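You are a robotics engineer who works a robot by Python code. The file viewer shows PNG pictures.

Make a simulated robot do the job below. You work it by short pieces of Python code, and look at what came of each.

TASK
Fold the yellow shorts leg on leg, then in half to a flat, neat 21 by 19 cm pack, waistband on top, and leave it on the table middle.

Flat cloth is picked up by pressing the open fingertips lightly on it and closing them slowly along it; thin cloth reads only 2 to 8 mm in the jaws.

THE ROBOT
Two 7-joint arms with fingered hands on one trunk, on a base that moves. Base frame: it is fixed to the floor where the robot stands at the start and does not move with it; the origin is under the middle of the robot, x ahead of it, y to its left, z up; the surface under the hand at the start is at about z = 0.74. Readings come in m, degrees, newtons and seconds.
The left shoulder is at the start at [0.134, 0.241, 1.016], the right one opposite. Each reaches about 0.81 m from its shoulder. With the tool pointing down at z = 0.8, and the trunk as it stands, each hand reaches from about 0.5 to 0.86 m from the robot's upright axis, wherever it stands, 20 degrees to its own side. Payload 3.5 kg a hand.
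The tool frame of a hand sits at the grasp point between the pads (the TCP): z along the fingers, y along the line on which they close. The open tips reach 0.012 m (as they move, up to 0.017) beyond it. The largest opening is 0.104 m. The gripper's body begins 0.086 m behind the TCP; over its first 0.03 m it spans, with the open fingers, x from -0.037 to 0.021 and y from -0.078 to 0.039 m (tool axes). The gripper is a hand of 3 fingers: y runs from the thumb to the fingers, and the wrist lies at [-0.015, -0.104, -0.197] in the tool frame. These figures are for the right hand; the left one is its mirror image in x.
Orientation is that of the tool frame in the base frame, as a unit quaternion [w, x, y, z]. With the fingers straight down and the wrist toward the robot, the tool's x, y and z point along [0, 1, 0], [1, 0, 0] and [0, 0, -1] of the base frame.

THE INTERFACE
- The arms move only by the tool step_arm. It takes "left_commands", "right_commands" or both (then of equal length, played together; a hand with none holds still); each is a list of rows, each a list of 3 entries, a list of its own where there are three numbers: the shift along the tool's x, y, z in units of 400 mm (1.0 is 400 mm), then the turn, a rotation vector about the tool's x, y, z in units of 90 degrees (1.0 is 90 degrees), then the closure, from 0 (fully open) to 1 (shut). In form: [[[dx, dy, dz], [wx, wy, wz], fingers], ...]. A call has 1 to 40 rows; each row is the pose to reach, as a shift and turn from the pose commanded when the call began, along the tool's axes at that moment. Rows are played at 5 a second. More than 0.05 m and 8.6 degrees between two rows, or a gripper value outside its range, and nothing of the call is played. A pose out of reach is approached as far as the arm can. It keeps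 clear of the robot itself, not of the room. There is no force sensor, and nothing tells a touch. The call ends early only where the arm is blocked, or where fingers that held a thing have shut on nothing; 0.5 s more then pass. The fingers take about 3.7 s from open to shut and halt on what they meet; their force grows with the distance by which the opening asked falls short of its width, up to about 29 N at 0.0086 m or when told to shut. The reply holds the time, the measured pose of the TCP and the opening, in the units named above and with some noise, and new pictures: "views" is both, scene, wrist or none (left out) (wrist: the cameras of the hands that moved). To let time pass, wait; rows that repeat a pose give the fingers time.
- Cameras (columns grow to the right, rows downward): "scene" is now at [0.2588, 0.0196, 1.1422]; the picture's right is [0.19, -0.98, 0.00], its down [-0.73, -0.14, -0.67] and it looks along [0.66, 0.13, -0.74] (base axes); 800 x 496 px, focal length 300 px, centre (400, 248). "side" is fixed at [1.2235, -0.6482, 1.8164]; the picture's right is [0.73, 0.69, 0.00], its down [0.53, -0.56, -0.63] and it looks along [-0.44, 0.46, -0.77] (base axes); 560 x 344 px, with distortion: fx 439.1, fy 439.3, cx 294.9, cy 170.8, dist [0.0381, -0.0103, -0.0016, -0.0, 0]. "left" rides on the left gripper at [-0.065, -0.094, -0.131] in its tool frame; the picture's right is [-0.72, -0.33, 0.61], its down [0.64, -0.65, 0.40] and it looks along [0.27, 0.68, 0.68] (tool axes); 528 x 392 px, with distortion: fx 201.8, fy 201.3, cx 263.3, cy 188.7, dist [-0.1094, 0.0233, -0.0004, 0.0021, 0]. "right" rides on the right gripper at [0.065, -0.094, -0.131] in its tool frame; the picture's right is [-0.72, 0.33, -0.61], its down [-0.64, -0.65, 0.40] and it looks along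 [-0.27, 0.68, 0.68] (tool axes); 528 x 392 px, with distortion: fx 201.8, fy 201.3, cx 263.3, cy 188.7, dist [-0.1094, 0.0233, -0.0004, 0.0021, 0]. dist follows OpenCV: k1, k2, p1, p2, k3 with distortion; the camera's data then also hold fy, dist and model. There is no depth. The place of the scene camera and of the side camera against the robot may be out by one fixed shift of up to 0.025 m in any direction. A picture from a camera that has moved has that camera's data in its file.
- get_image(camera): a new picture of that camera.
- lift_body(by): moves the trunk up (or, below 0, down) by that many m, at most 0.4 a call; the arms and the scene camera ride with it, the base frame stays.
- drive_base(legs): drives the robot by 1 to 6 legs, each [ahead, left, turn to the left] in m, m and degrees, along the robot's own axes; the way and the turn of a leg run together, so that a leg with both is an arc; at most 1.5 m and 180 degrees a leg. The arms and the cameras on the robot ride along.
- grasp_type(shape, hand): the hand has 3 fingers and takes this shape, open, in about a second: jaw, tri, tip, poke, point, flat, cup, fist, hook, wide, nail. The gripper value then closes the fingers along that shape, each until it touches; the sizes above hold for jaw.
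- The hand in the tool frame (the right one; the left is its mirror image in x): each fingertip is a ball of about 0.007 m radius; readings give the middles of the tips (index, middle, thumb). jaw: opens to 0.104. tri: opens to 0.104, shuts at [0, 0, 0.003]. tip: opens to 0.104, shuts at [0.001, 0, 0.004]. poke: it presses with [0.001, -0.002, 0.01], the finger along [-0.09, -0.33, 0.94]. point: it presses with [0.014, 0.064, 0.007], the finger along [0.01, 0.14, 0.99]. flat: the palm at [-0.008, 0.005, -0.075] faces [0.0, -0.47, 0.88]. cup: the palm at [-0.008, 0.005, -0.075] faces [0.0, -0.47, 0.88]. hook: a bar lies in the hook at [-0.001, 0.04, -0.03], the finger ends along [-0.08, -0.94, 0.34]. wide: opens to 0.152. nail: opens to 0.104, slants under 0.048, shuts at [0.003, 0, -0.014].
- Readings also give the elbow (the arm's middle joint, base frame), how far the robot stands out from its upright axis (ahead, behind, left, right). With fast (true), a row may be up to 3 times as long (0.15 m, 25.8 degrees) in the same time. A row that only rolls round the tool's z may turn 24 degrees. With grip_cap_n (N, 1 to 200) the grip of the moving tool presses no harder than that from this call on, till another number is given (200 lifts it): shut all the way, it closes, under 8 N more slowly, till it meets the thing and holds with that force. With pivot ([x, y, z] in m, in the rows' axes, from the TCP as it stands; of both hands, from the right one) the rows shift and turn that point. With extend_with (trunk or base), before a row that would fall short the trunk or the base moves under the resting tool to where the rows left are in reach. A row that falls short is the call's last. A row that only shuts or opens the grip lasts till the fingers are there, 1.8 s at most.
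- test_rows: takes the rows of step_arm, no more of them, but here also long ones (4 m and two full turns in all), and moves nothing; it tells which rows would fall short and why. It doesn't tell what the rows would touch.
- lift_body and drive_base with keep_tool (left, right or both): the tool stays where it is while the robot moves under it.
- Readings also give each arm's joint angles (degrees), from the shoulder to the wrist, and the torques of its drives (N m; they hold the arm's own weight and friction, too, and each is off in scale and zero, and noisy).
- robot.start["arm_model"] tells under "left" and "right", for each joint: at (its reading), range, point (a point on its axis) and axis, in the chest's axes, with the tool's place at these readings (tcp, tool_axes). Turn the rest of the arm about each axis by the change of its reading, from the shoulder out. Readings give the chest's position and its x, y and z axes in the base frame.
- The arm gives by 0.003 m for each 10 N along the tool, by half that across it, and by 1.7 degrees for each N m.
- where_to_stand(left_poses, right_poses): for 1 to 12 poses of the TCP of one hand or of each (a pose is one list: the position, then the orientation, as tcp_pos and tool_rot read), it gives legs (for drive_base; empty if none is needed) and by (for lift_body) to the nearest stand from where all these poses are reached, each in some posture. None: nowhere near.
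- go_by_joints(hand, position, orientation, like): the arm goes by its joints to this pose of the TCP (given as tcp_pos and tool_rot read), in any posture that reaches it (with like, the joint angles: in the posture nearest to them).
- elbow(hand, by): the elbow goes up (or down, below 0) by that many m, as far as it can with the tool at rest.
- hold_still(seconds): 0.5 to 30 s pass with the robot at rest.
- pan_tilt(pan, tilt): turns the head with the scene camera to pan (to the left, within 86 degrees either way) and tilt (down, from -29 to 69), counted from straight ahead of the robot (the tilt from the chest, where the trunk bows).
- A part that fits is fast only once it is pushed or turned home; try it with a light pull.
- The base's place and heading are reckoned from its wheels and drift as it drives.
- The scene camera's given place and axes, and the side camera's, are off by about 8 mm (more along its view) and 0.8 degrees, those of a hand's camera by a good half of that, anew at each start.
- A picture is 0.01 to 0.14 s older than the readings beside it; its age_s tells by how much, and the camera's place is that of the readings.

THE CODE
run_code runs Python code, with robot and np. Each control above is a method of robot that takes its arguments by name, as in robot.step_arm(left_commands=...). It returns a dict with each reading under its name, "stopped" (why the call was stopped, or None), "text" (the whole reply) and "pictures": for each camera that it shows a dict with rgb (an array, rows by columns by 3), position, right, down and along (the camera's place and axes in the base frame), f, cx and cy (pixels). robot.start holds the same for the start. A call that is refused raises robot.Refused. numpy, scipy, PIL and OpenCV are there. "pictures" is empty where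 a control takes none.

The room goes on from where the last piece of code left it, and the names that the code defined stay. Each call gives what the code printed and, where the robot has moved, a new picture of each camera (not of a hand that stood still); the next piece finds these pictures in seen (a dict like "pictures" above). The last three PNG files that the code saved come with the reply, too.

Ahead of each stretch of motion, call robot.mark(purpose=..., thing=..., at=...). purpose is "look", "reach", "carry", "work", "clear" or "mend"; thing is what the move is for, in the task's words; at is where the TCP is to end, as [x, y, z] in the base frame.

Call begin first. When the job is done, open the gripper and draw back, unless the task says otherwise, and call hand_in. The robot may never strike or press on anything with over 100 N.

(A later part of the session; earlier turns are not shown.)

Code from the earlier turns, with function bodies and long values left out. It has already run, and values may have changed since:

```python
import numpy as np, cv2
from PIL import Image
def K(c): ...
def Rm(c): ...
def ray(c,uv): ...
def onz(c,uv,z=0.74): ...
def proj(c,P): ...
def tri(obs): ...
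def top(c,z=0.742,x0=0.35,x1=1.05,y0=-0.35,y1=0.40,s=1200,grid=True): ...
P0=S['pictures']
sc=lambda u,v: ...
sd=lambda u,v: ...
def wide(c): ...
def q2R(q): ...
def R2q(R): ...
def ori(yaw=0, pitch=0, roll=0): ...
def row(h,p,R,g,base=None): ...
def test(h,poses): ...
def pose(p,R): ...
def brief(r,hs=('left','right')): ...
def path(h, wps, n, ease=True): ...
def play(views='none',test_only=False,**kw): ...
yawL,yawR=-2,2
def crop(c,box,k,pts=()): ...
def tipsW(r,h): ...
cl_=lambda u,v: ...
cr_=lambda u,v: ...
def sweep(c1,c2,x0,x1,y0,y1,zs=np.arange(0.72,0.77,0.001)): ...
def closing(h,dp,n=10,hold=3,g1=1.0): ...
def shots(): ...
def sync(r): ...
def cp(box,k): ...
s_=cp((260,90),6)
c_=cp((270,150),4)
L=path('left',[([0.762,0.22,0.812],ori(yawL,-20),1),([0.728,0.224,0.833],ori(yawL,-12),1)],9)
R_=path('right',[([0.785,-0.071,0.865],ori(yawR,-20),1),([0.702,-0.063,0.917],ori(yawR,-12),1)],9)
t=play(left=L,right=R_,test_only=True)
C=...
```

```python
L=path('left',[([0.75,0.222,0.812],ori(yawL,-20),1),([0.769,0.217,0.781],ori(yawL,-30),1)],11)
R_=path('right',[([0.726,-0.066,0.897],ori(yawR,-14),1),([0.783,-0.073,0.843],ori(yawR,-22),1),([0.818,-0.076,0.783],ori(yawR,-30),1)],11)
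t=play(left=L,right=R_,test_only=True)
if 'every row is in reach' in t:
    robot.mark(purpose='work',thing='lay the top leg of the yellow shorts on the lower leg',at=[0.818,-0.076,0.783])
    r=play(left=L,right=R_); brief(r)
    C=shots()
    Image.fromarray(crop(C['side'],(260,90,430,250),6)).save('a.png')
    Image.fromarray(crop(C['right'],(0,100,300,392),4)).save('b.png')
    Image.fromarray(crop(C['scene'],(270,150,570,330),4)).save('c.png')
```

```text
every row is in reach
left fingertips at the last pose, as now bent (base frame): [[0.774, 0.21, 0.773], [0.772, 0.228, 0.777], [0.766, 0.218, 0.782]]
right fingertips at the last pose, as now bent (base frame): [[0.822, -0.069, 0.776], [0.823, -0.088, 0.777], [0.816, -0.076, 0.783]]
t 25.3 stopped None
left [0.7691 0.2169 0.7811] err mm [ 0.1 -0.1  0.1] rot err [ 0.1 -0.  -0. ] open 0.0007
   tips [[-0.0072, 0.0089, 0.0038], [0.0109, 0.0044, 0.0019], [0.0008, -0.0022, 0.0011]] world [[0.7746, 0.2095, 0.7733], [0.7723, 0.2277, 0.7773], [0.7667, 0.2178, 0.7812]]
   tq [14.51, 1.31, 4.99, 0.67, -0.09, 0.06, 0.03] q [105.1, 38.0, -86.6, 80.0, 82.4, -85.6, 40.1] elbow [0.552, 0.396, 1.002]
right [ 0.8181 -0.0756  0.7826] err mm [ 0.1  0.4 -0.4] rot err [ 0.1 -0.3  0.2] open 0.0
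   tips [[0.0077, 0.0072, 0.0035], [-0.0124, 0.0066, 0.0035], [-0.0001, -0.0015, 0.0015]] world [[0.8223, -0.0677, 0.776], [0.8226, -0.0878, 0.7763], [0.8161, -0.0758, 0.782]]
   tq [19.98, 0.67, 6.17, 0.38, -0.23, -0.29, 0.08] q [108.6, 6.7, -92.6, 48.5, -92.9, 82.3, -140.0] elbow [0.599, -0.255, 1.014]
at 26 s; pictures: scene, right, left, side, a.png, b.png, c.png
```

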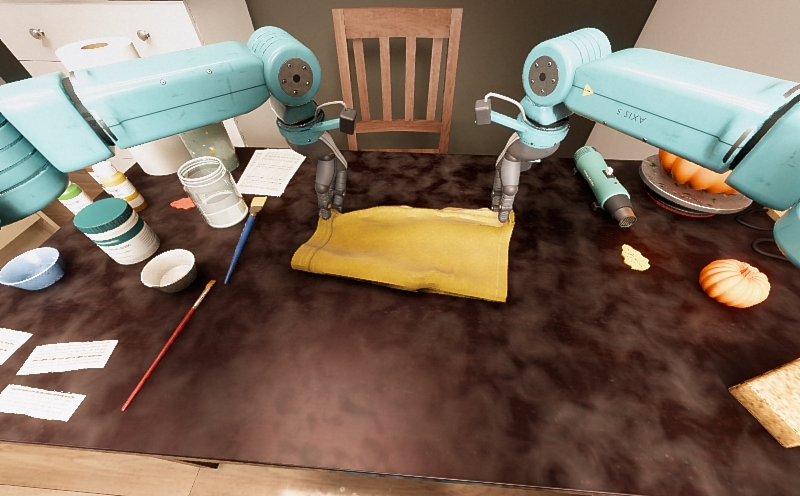

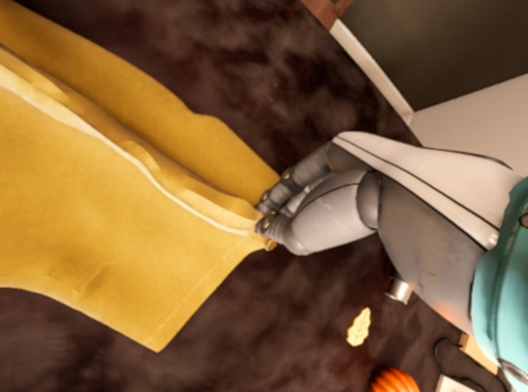

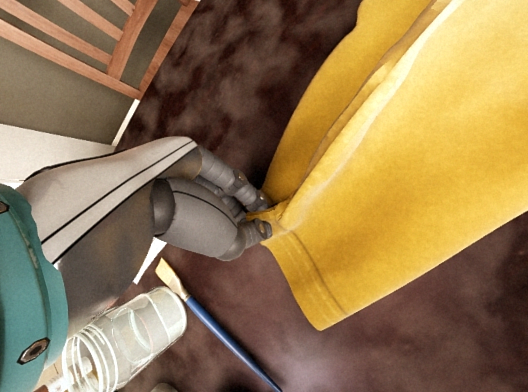

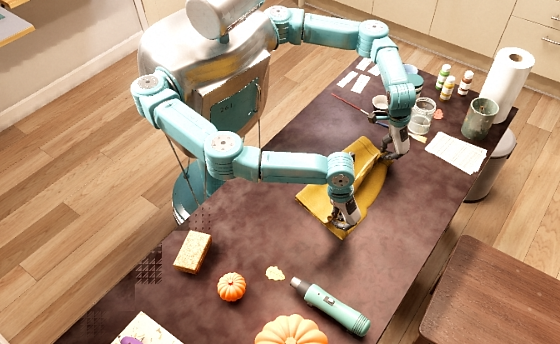

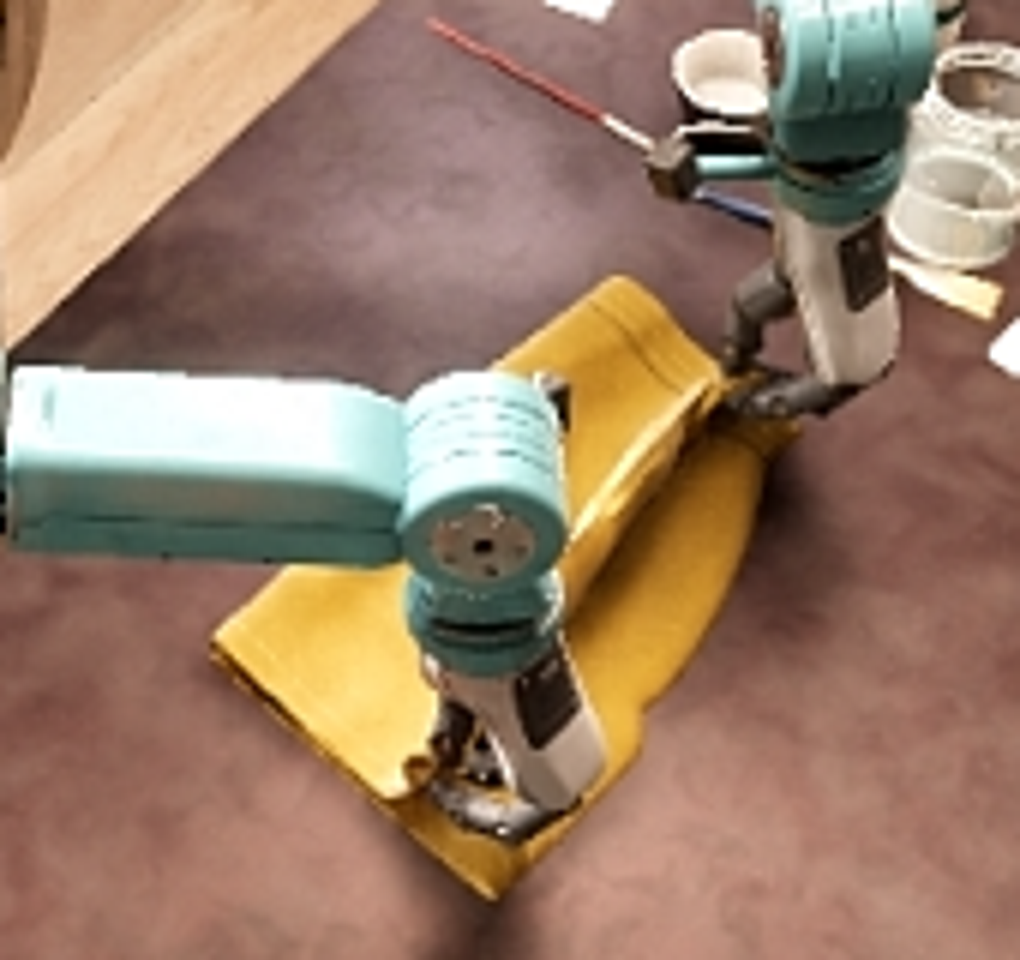

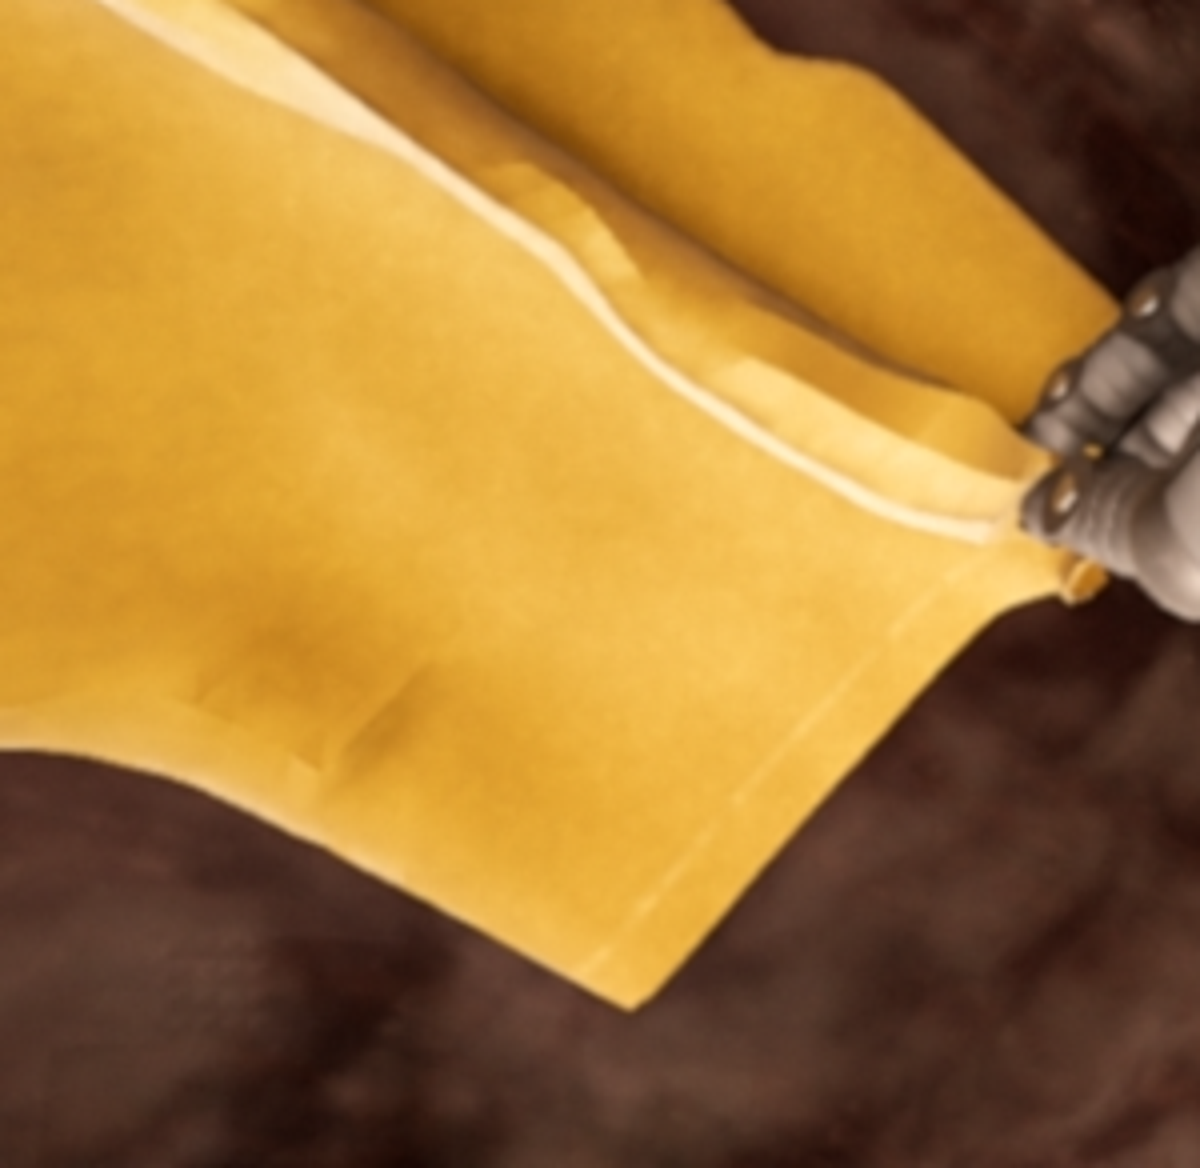

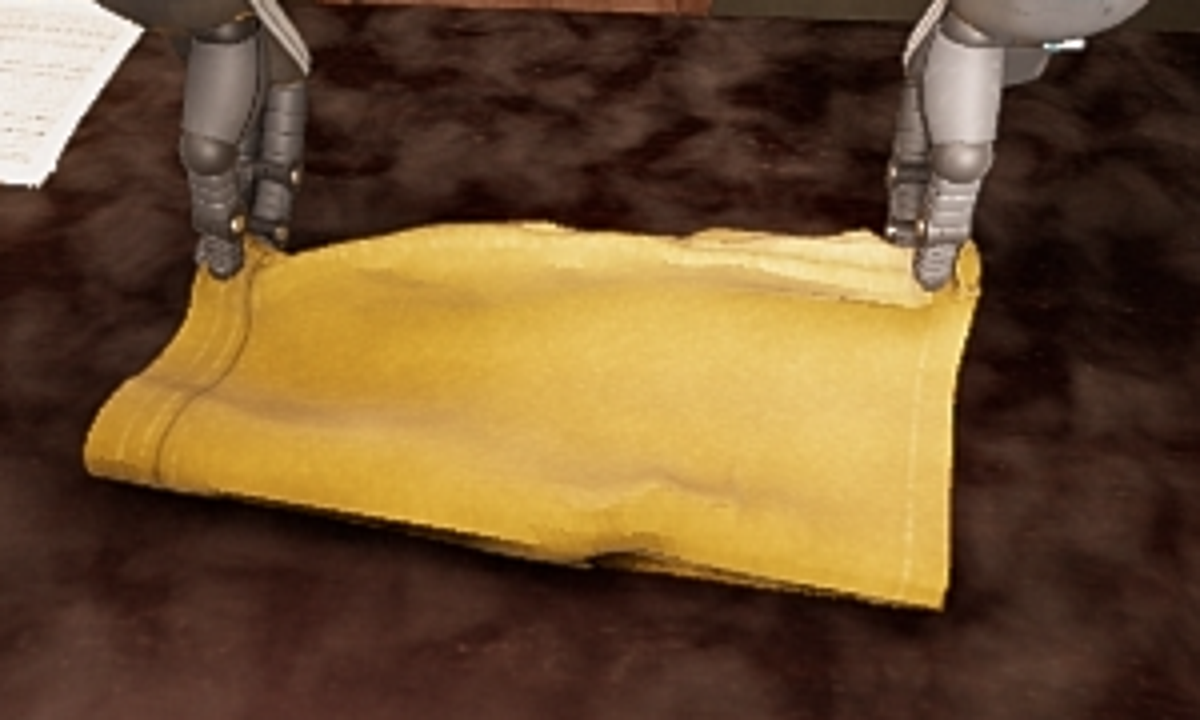

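```python
L=path('left',[([0.79,0.216,0.786],ori(yawL,-18),0.6)],8,ease=False); L+= [L[-1]]*2
R_=path('right',[([0.84,-0.077,0.788],ori(yawR,-18),0.6)],8,ease=False); R_+=[R_[-1]]*2
t=play(left=L,right=R_,test_only=True)
if 'every row is in reach' in t:
    robot.mark(purpose='clear',thing='side edge of the yellow shorts',at=[0.84,-0.077,0.788])
    r=play(left=L,right=R_); brief(r)
    C=shots()
    Image.fromarray(crop(C['side'],(260,90,430,250),6)).save('a.png')
    Image.fromarray(np.hstack([crop(C['left'],(180,100,380,340),3),crop(C['right'],(140,100,340,340),3)])).save('b.png')
    Image.fromarray(crop(C['scene'],(270,150,570,330),4)).save('c.png')
```

```text
every row is in reach
left fingertips at the last pose, as now bent (base frame): [[0.797, 0.209, 0.779], [0.793, 0.227, 0.783], [0.788, 0.217, 0.786]]
right fingertips at the last pose, as now bent (base frame): [[0.845, -0.069, 0.782], [0.846, -0.088, 0.783], [0.839, -0.077, 0.787]]
t 28.2 stopped None
left [0.7898 0.2162 0.7862] err mm [-0.2  0.2  0.2] rot err [-0.   0.1 -0.1] open 0.0433
   tips [[-0.0055, 0.0281, 0.0036], [0.0108, 0.0284, 0.0027], [-0.0002, -0.029, 0.0029]] world [[0.8152, 0.2097, 0.7741], [0.8163, 0.226, 0.7748], [0.7613, 0.2171, 0.7924]]
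   tq [13.53, 0.69, 5.32, 0.3, -0.02, 0.23, -0.02] q [105.8, 42.2, -87.6, 88.5, 74.5, -77.0, 45.7] elbow [0.539, 0.414, 1.005]
right [ 0.8404 -0.0767  0.7879] err mm [ 0.4  0.3 -0.1] rot err [0.2 0.1 0.3] open 0.0385
   tips [[0.0065, 0.0268, 0.0037], [-0.0114, 0.0279, 0.004], [-0.0002, -0.0285, 0.0031]] world [[0.8645, -0.0692, 0.7761], [0.8661, -0.087, 0.7754], [0.8124, -0.078, 0.7938]]
   tq [19.04, -0.63, 7.34, -0.04, -0.21, -0.43, 0.08] q [110.0, 12.0, -94.5, 60.7, -100.8, 74.0, -131.4] elbow [0.597, -0.283, 1.021]
at 28 s; pictures: scene, right, left, side, a.png, b.png, c.png
```

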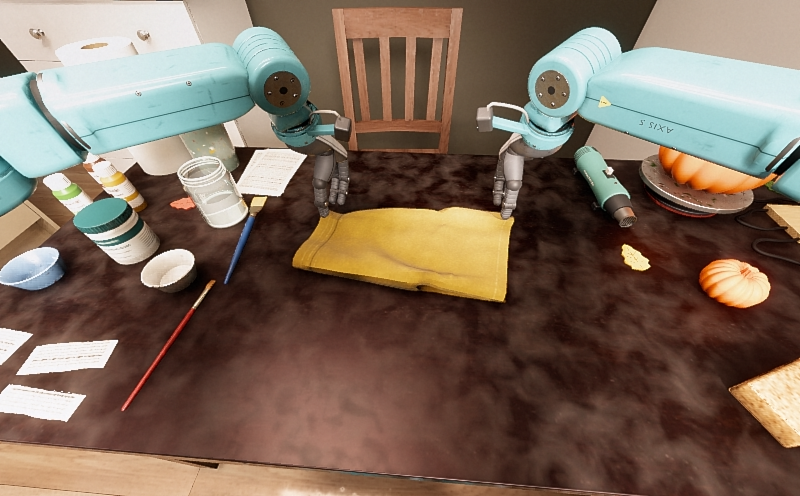

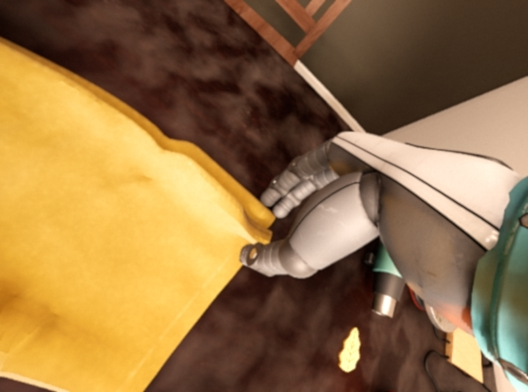

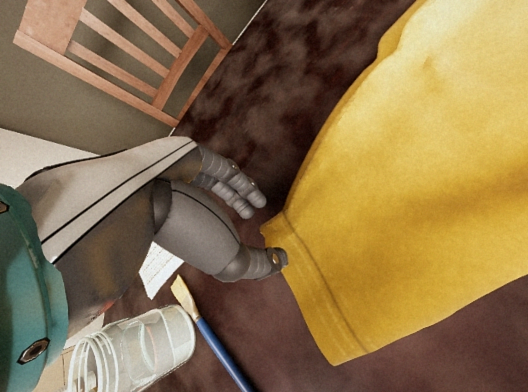

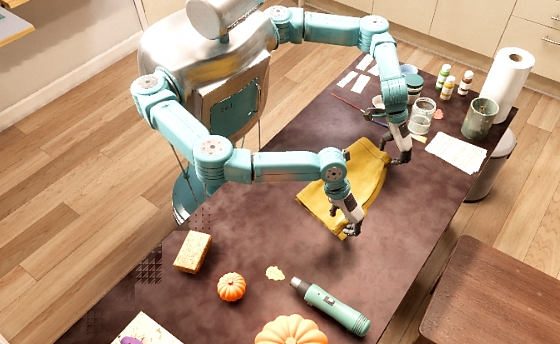

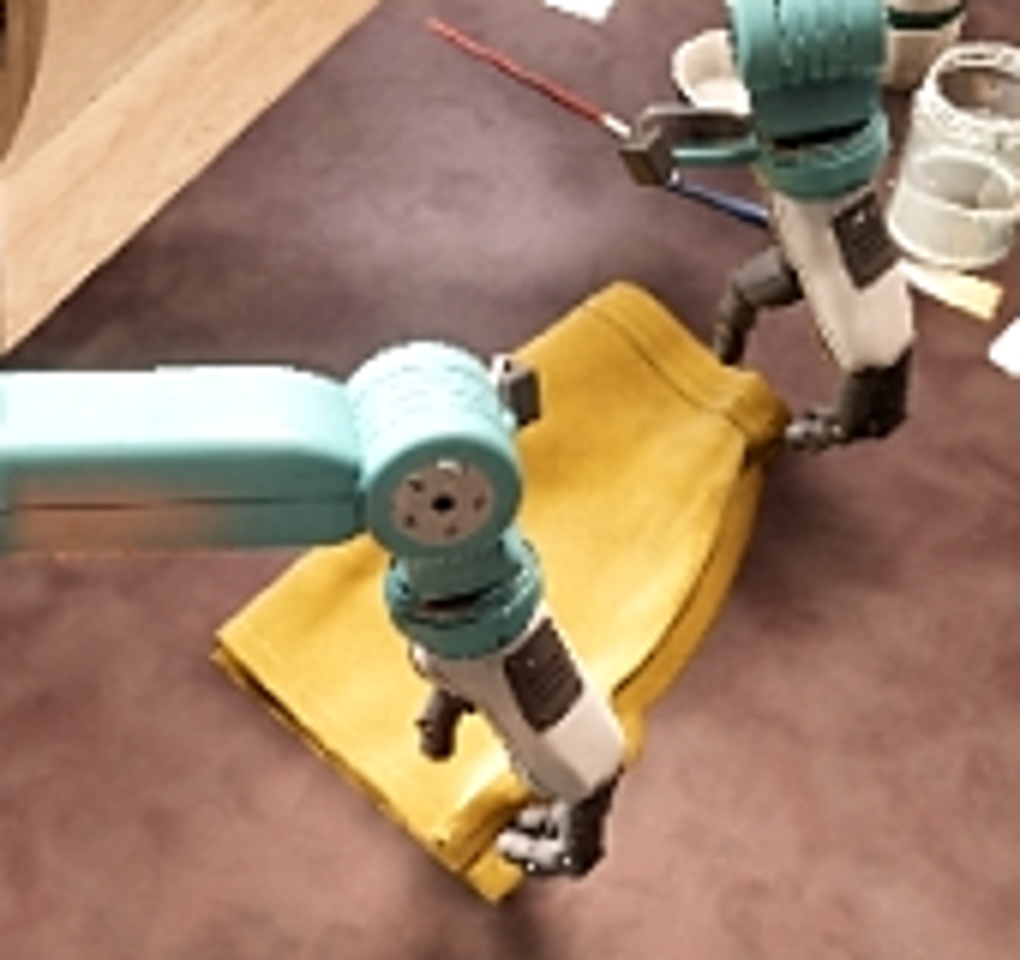

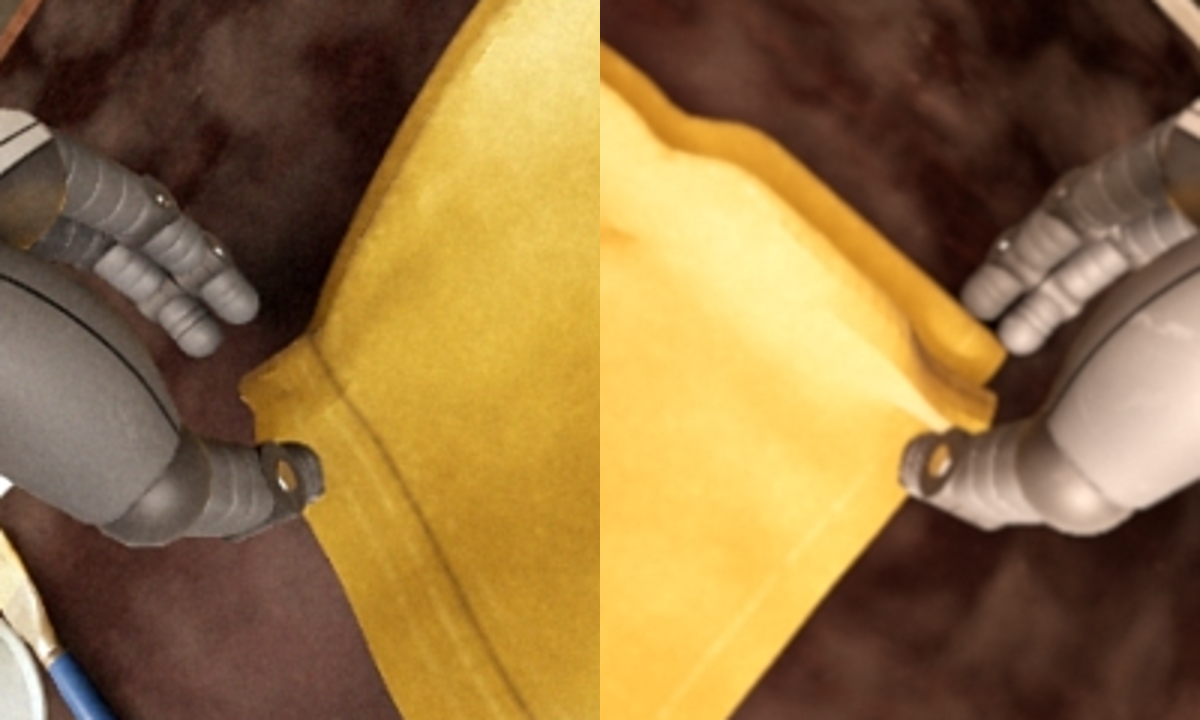

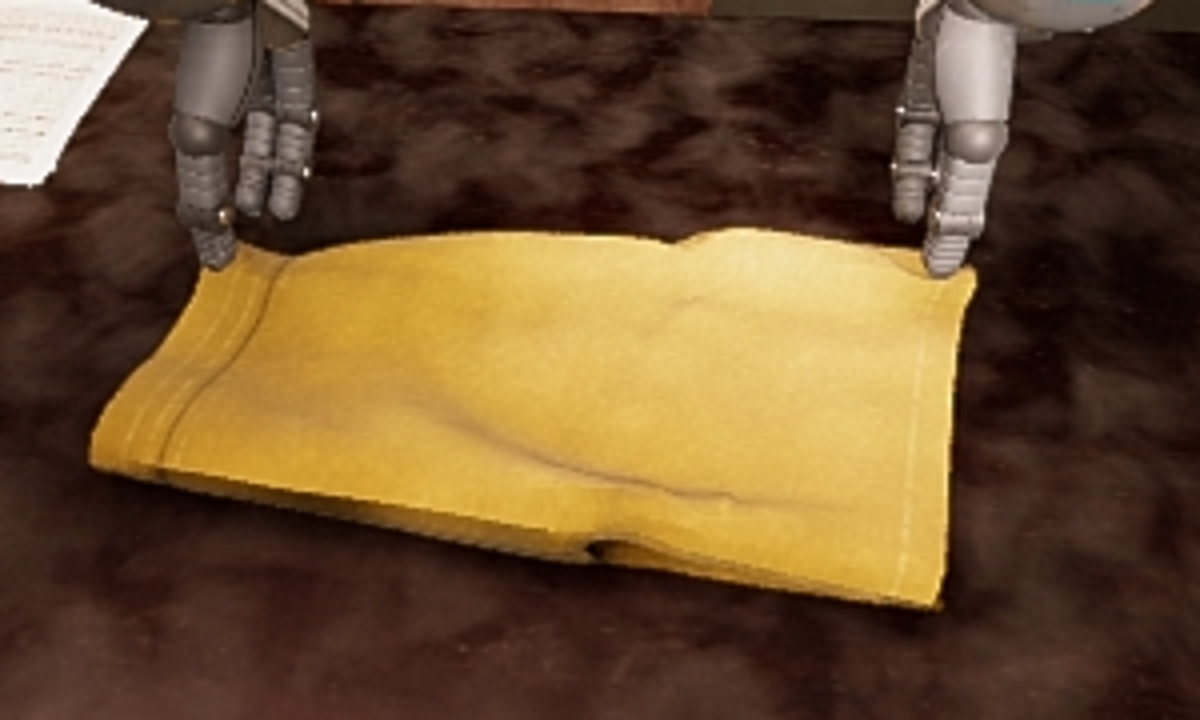

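```python
yaw2=-93
full=[([0.785,0.216,0.825],ori(-15,-10)),([0.76,0.217,0.825],ori(-60,0)),([0.752,0.218,0.80],ori(yaw2,7)),([0.752,0.218,0.752],ori(yaw2,7)),([0.751,0.197,0.752],ori(yaw2,12)),([0.749,0.17,0.83],ori(yaw2,0)),([0.744,0.08,0.875],ori(yaw2,-15)),([0.739,0.0,0.84],ori(yaw2,-28)),([0.737,-0.03,0.79],ori(yaw2,-35)),([0.736,-0.06,0.795],ori(yaw2,-20))]
print(test('left',full))
print(test('right',[([0.842,-0.08,0.83],ori(2,-12)),([0.78,-0.16,0.89],ori(15,0)),([0.68,-0.24,0.92],ori(30,0))]))
# height of the jar next to the waistband
print(tri([(C['scene'],(199,167)),(P0['side'],(423,104))]), onz(C['scene'],(228,218)), onz(P0['side'],(419,126)))
Image.fromarray(top(C['side'],0.755,0.6,0.95,-0.2,0.35,2000)).save('a.png')
Image.fromarray(top(C['left'],0.755,0.6,0.95,-0.2,0.35,2000)).save('b.png')
```

```text
left hand would fall short: row 9, 10 (row 9: the arm would meet the other arm; short by 0.024 m and 3.0 degrees; the last pose is in reach with the trunk moved by -0.05 m; with extend_with the robot looks for a place from which the rows are in reach)
left fingertips at the last pose, as now bent (base frame): [[0.729, -0.085, 0.782], [0.746, -0.086, 0.783], [0.738, -0.032, 0.802]]
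every row is in reach
right fingertips at the last pose, as now bent (base frame): [[0.7, -0.221, 0.916], [0.71, -0.236, 0.916], [0.656, -0.254, 0.917]]
(array([0.7874241 , 0.41946951, 0.85519323]), [array([4.9, 3.2]), array([ 1.1, -2.4])]) [0.79273694 0.43201718 0.74      ] [0.79136297 0.429976   0.74      ]
at 28 s; pictures: scene, side, a.png, b.png
```

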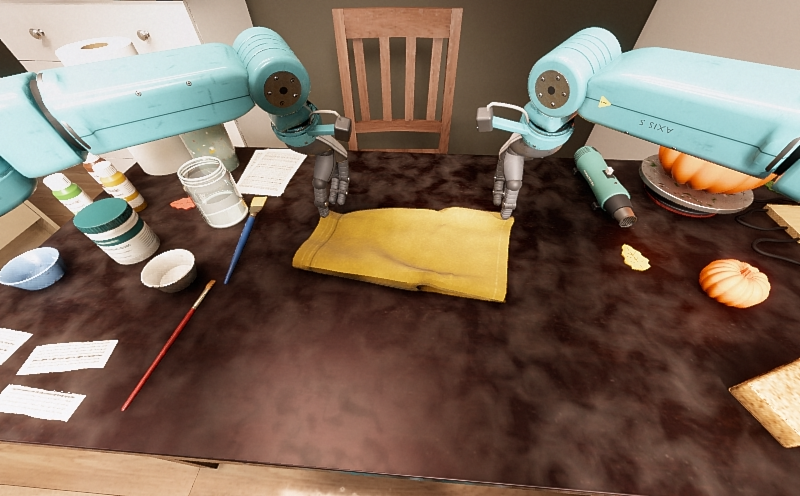

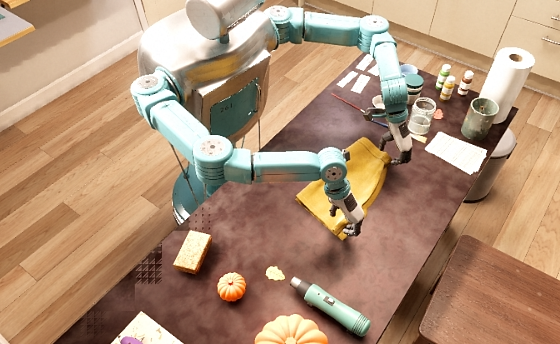

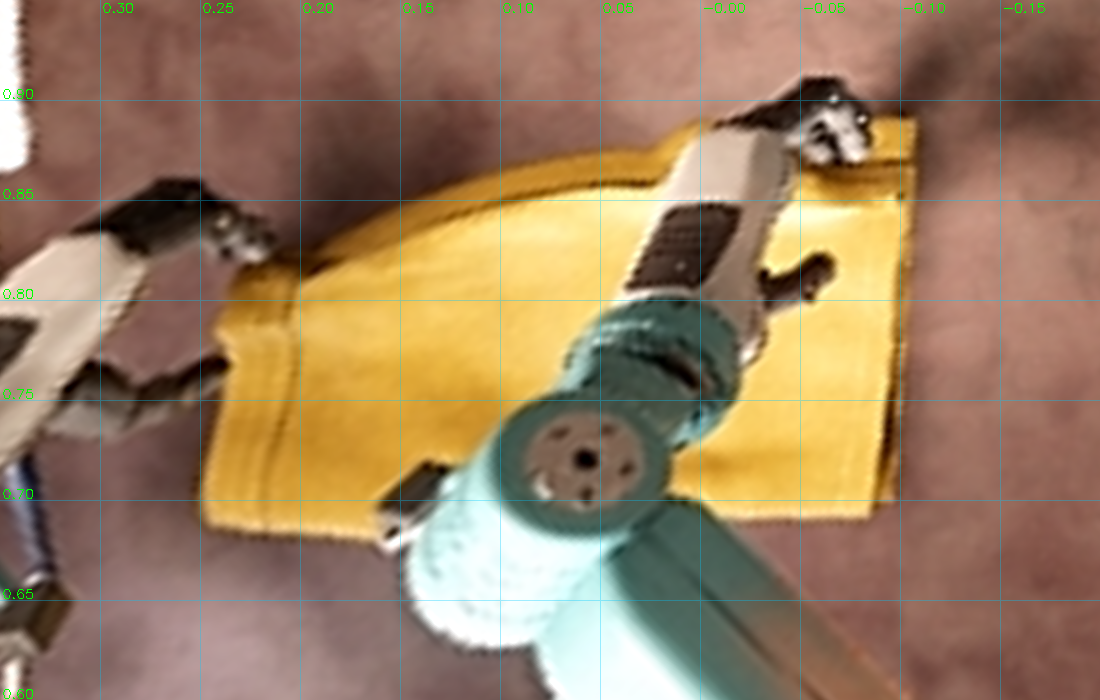

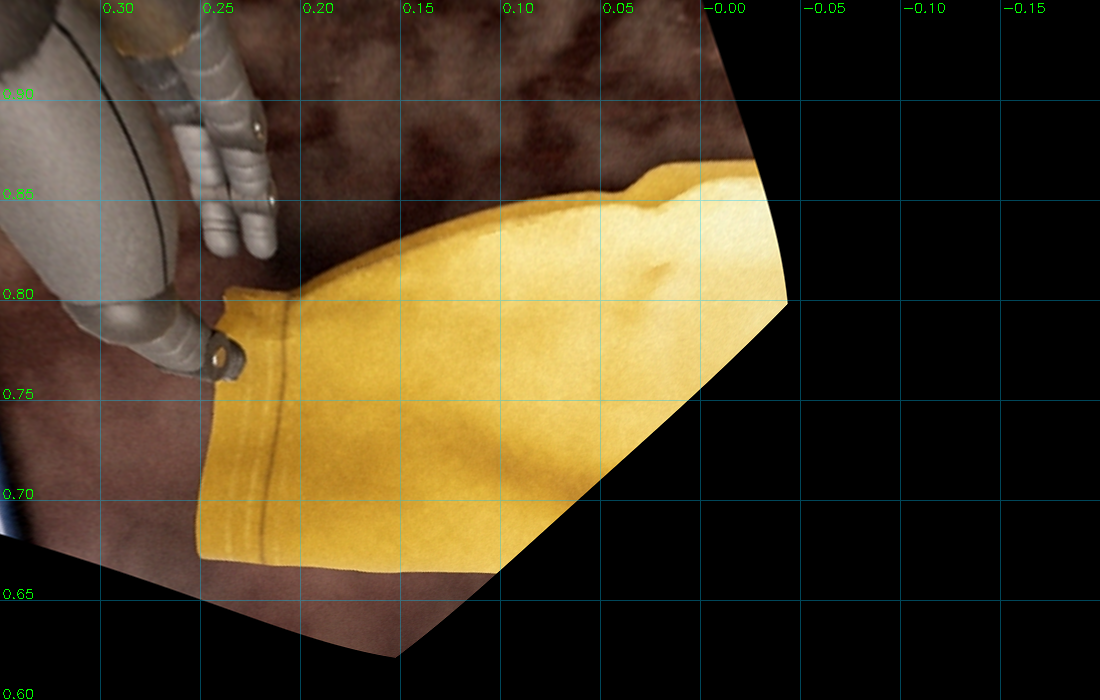

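```python
L=path('left',[([0.788,0.216,0.815],ori(-12,-13),0.58),([0.765,0.22,0.825],ori(-55,-2),0.55),([0.745,0.222,0.80],ori(yaw2,7),0.55)],16)
R_=path('right',[([0.841,-0.079,0.825],ori(3,-14),0.55),([0.78,-0.17,0.89],ori(15,-3),0.55),([0.66,-0.27,0.93],ori(30,0),0.55)],16)
t=play(left=L,right=R_,test_only=True)
if 'every row is in reach' in t:
    robot.mark(purpose='reach',thing='waistband of the yellow shorts',at=[0.745,0.222,0.753])
    r=play(left=L,right=R_); brief(r)
    C=shots()
    Image.fromarray(top(C['side'],0.755,0.6,0.95,-0.2,0.35,2000)).save('a.png')
    Image.fromarray(top(C['left'],0.75,0.6,0.95,-0.2,0.35,2000)).save('b.png')
    Image.fromarray(crop(C['left'],(200,60,480,340),4)).save('c.png')
```

```text
every row is in reach
left fingertips at the last pose, as now bent (base frame): [[0.737, 0.194, 0.8], [0.754, 0.193, 0.801], [0.746, 0.25, 0.794]]
right fingertips at the last pose, as now bent (base frame): [[0.68, -0.251, 0.926], [0.69, -0.266, 0.926], [0.636, -0.284, 0.927]]
t 32.0 stopped None
left [0.7452 0.2216 0.8002] err mm [ 0.2 -0.4  0.2] rot err [-0.3  0.2  0.1] open 0.0462
   tips [[-0.0058, 0.0294, 0.004], [0.011, 0.0296, 0.0039], [0.0008, -0.031, 0.0034]] world [[0.7379, 0.1923, 0.8], [0.7547, 0.1912, 0.8001], [0.7475, 0.2518, 0.7929]]
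   tq [13.47, 1.69, 4.7, 0.92, 0.63, 0.17, 0.09] q [93.2, 50.3, -71.7, 78.5, 120.3, -77.1, -69.9] elbow [0.505, 0.447, 0.968]
right [ 0.6601 -0.2704  0.93  ] err mm [ 0.1 -0.4  0. ] rot err [-0.3  0.  -0. ] open 0.0455
   tips [[0.0063, 0.0299, 0.004], [-0.0113, 0.0312, 0.004], [0.0001, -0.0304, 0.0026]] world [[0.6828, -0.25, 0.9259], [0.6928, -0.2646, 0.926], [0.6337, -0.2855, 0.9275]]
   tq [9.03, -2.35, 7.82, -0.48, -0.14, -0.63, 0.05] q [124.5, 75.2, -83.5, 126.1, -88.1, 71.0, -156.3] elbow [0.395, -0.532, 1.047]
at 32 s; pictures: scene, right, left, side, a.png, b.png, c.png
```

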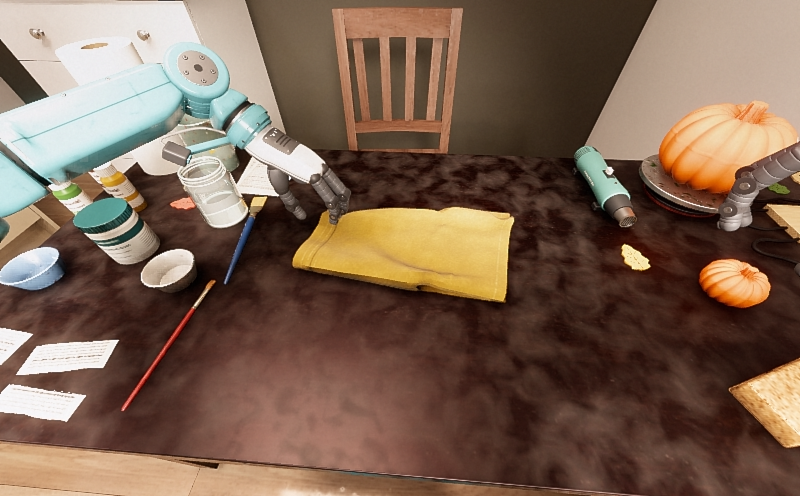

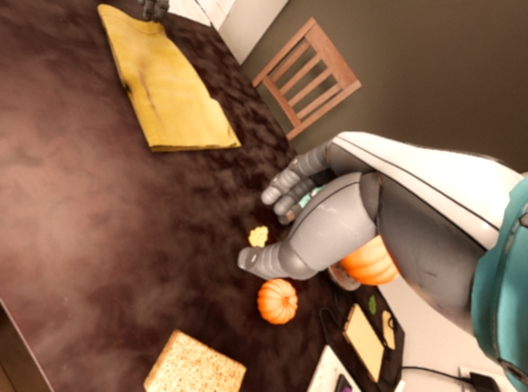

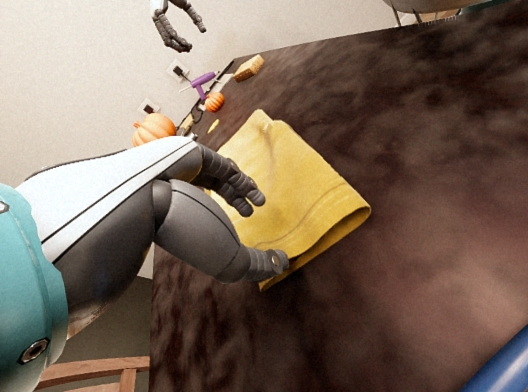

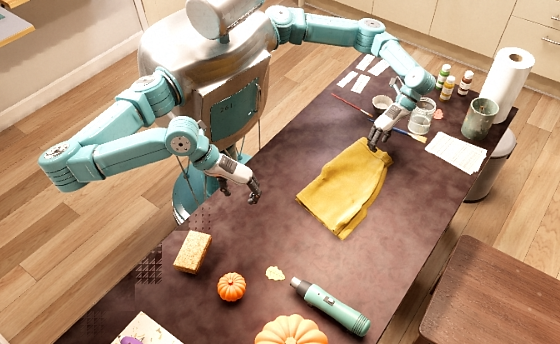

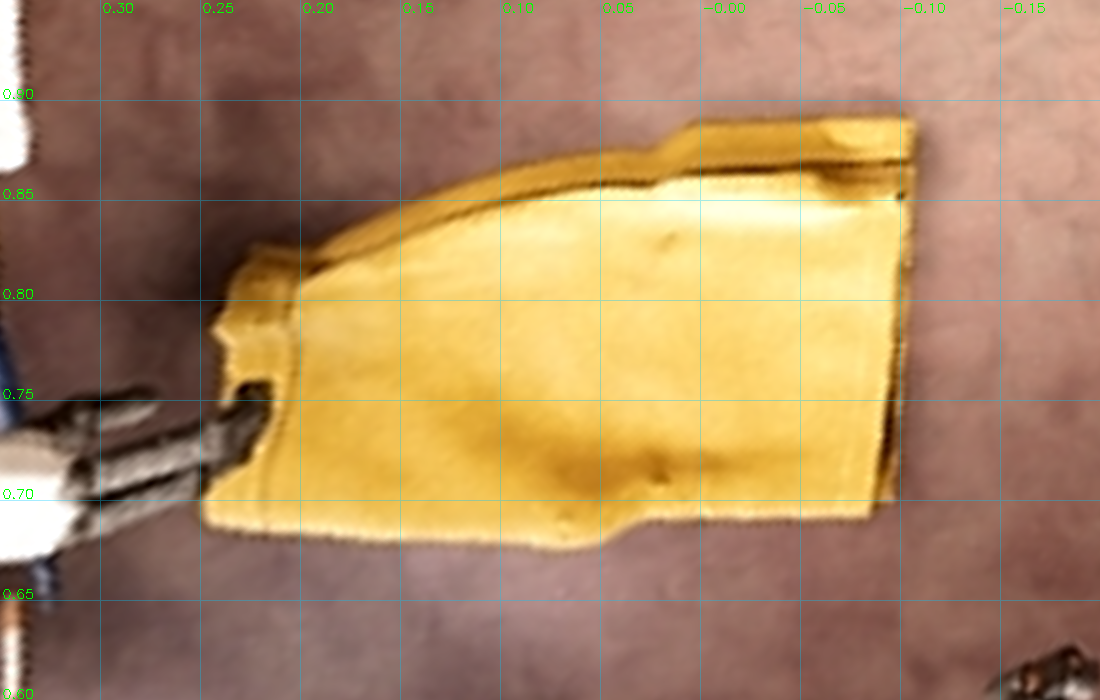

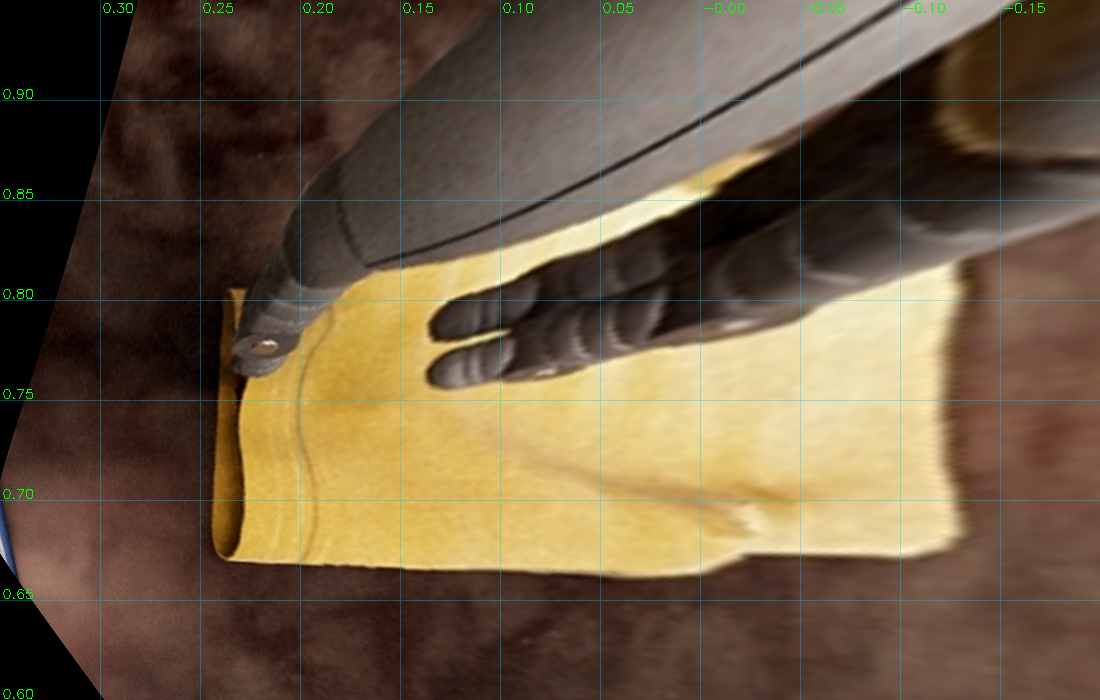

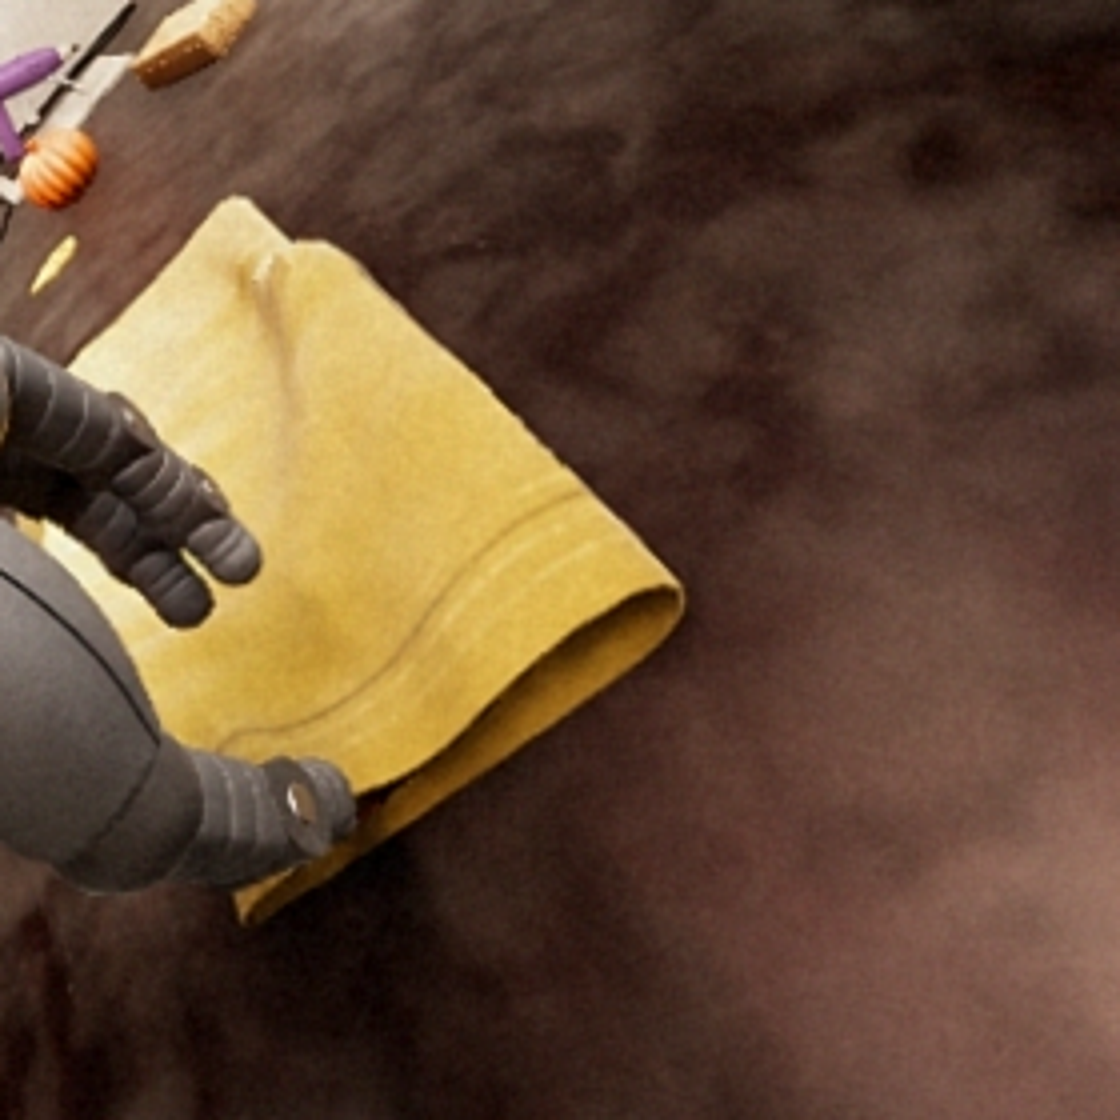

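```python
L=path('left',[([0.745,0.224,0.775],ori(yaw2,7),0.55),([0.745,0.224,0.7545],ori(yaw2,7),0.55)],7)
r=play(left=L); brief(r,['left'])
C=shots()
Image.fromarray(crop(C['left'],(200,100,440,340),4)).save('c.png')
```

```text
t 33.5 stopped None
left [0.745  0.2234 0.7563] err mm [ 0.  -0.6  1.8] rot err [-0.3  0.1  0.2] open 0.0462
   tips [[-0.0058, 0.0294, 0.004], [0.011, 0.0296, 0.0039], [0.0008, -0.031, 0.0034]] world [[0.7378, 0.194, 0.7561], [0.7546, 0.193, 0.7562], [0.7473, 0.2536, 0.749]]
   tq [11.01, 1.66, 4.43, 1.1, 0.39, 0.17, -0.04] q [88.1, 49.5, -71.7, 76.7, 118.8, -74.1, -74.0] elbow [0.503, 0.444, 0.948]
at 34 s; pictures: scene, left, side, c.png
```

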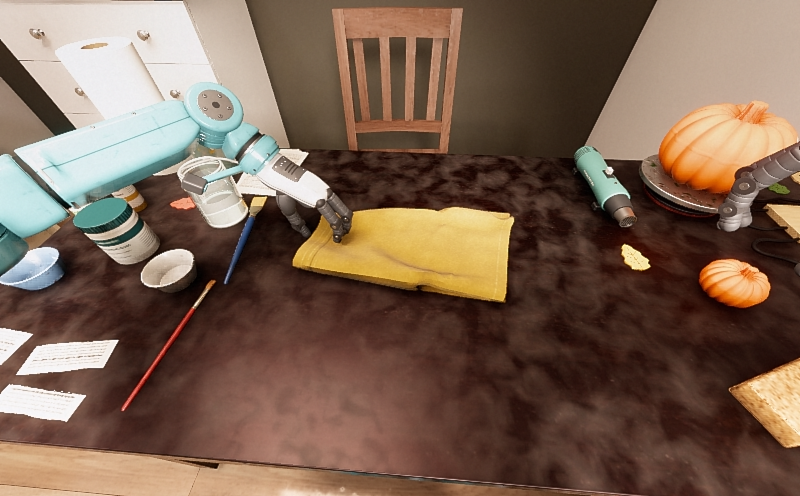

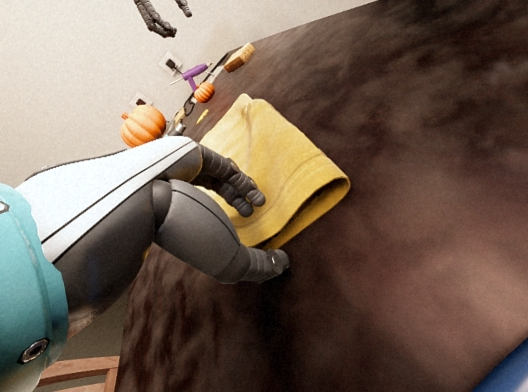

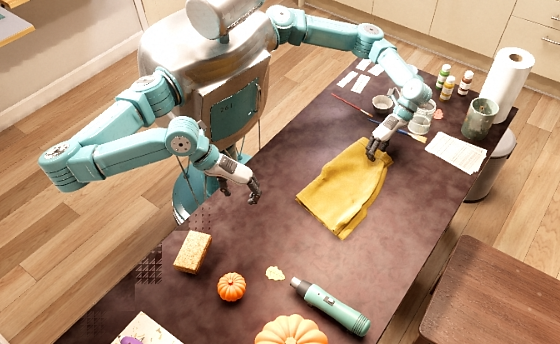

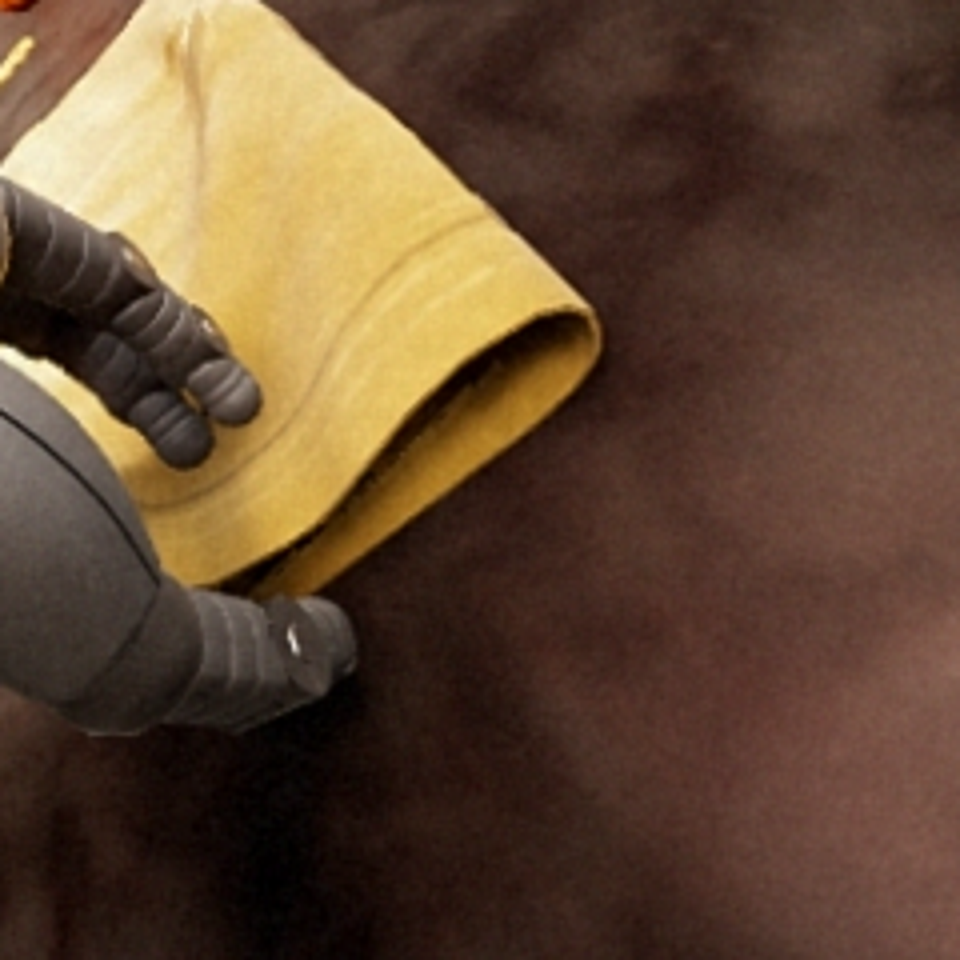

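```python
n=11; L=[]
for i in range(1,n+1):
    u=i/n; g=0.55+0.45*u; pit=np.interp(u,[0,0.25,1],[7,4.5,8])
    ul=max(0,u-0.12)  # the fingers follow late
    yt=np.interp(ul,[0,0.88],[0.031,0.007]); zt=np.interp(ul,[0,0.5,0.88],[0.0034,0.003,0.002])
    z=0.7477+yt*np.sin(np.radians(pit))+zt
    L.append((np.array([0.745-0.0006*u,0.224-0.012*u,z]),ori(yaw2,pit),g))
L+=[L[-1]]*3
print([round(q[0][2],4) for q in L])
robot.mark(purpose='work',thing='pinch the waistband of the yellow shorts',at=[0.744,0.212,0.751])
r=play(left=L); brief(r,['left'])
C=shots()
Image.fromarray(crop(C['left'],(200,100,440,340),4)).save('c.png')
Image.fromarray(crop(C['scene'],(270,150,570,330),4)).save('b.png')
```

```text
[np.float64(0.7544), np.float64(0.7537), np.float64(0.7531), np.float64(0.753), np.float64(0.7529), np.float64(0.7527), np.float64(0.7525), np.float64(0.7521), np.float64(0.7517), np.float64(0.7512), np.float64(0.7507), np.float64(0.7507), np.float64(0.7507), np.float64(0.7507)]
t 36.7 stopped None
left [0.7452 0.2112 0.7548] err mm [ 0.8 -0.8  4.1] rot err [-0.3 -0.1  0.1] open 0.0059
   tips [[-0.0062, 0.009, 0.0031], [0.0116, 0.007, 0.0017], [0.0006, -0.0038, 0.0]] world [[0.7385, 0.2022, 0.753], [0.7564, 0.2035, 0.7541], [0.746, 0.2149, 0.7543]]
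   tq [9.54, 2.78, 2.29, 1.12, -0.15, -0.39, 0.02] q [87.3, 48.6, -71.1, 77.1, 118.8, -73.0, -73.4] elbow [0.505, 0.441, 0.945]
at 37 s; pictures: scene, left, side, c.png, b.png
```

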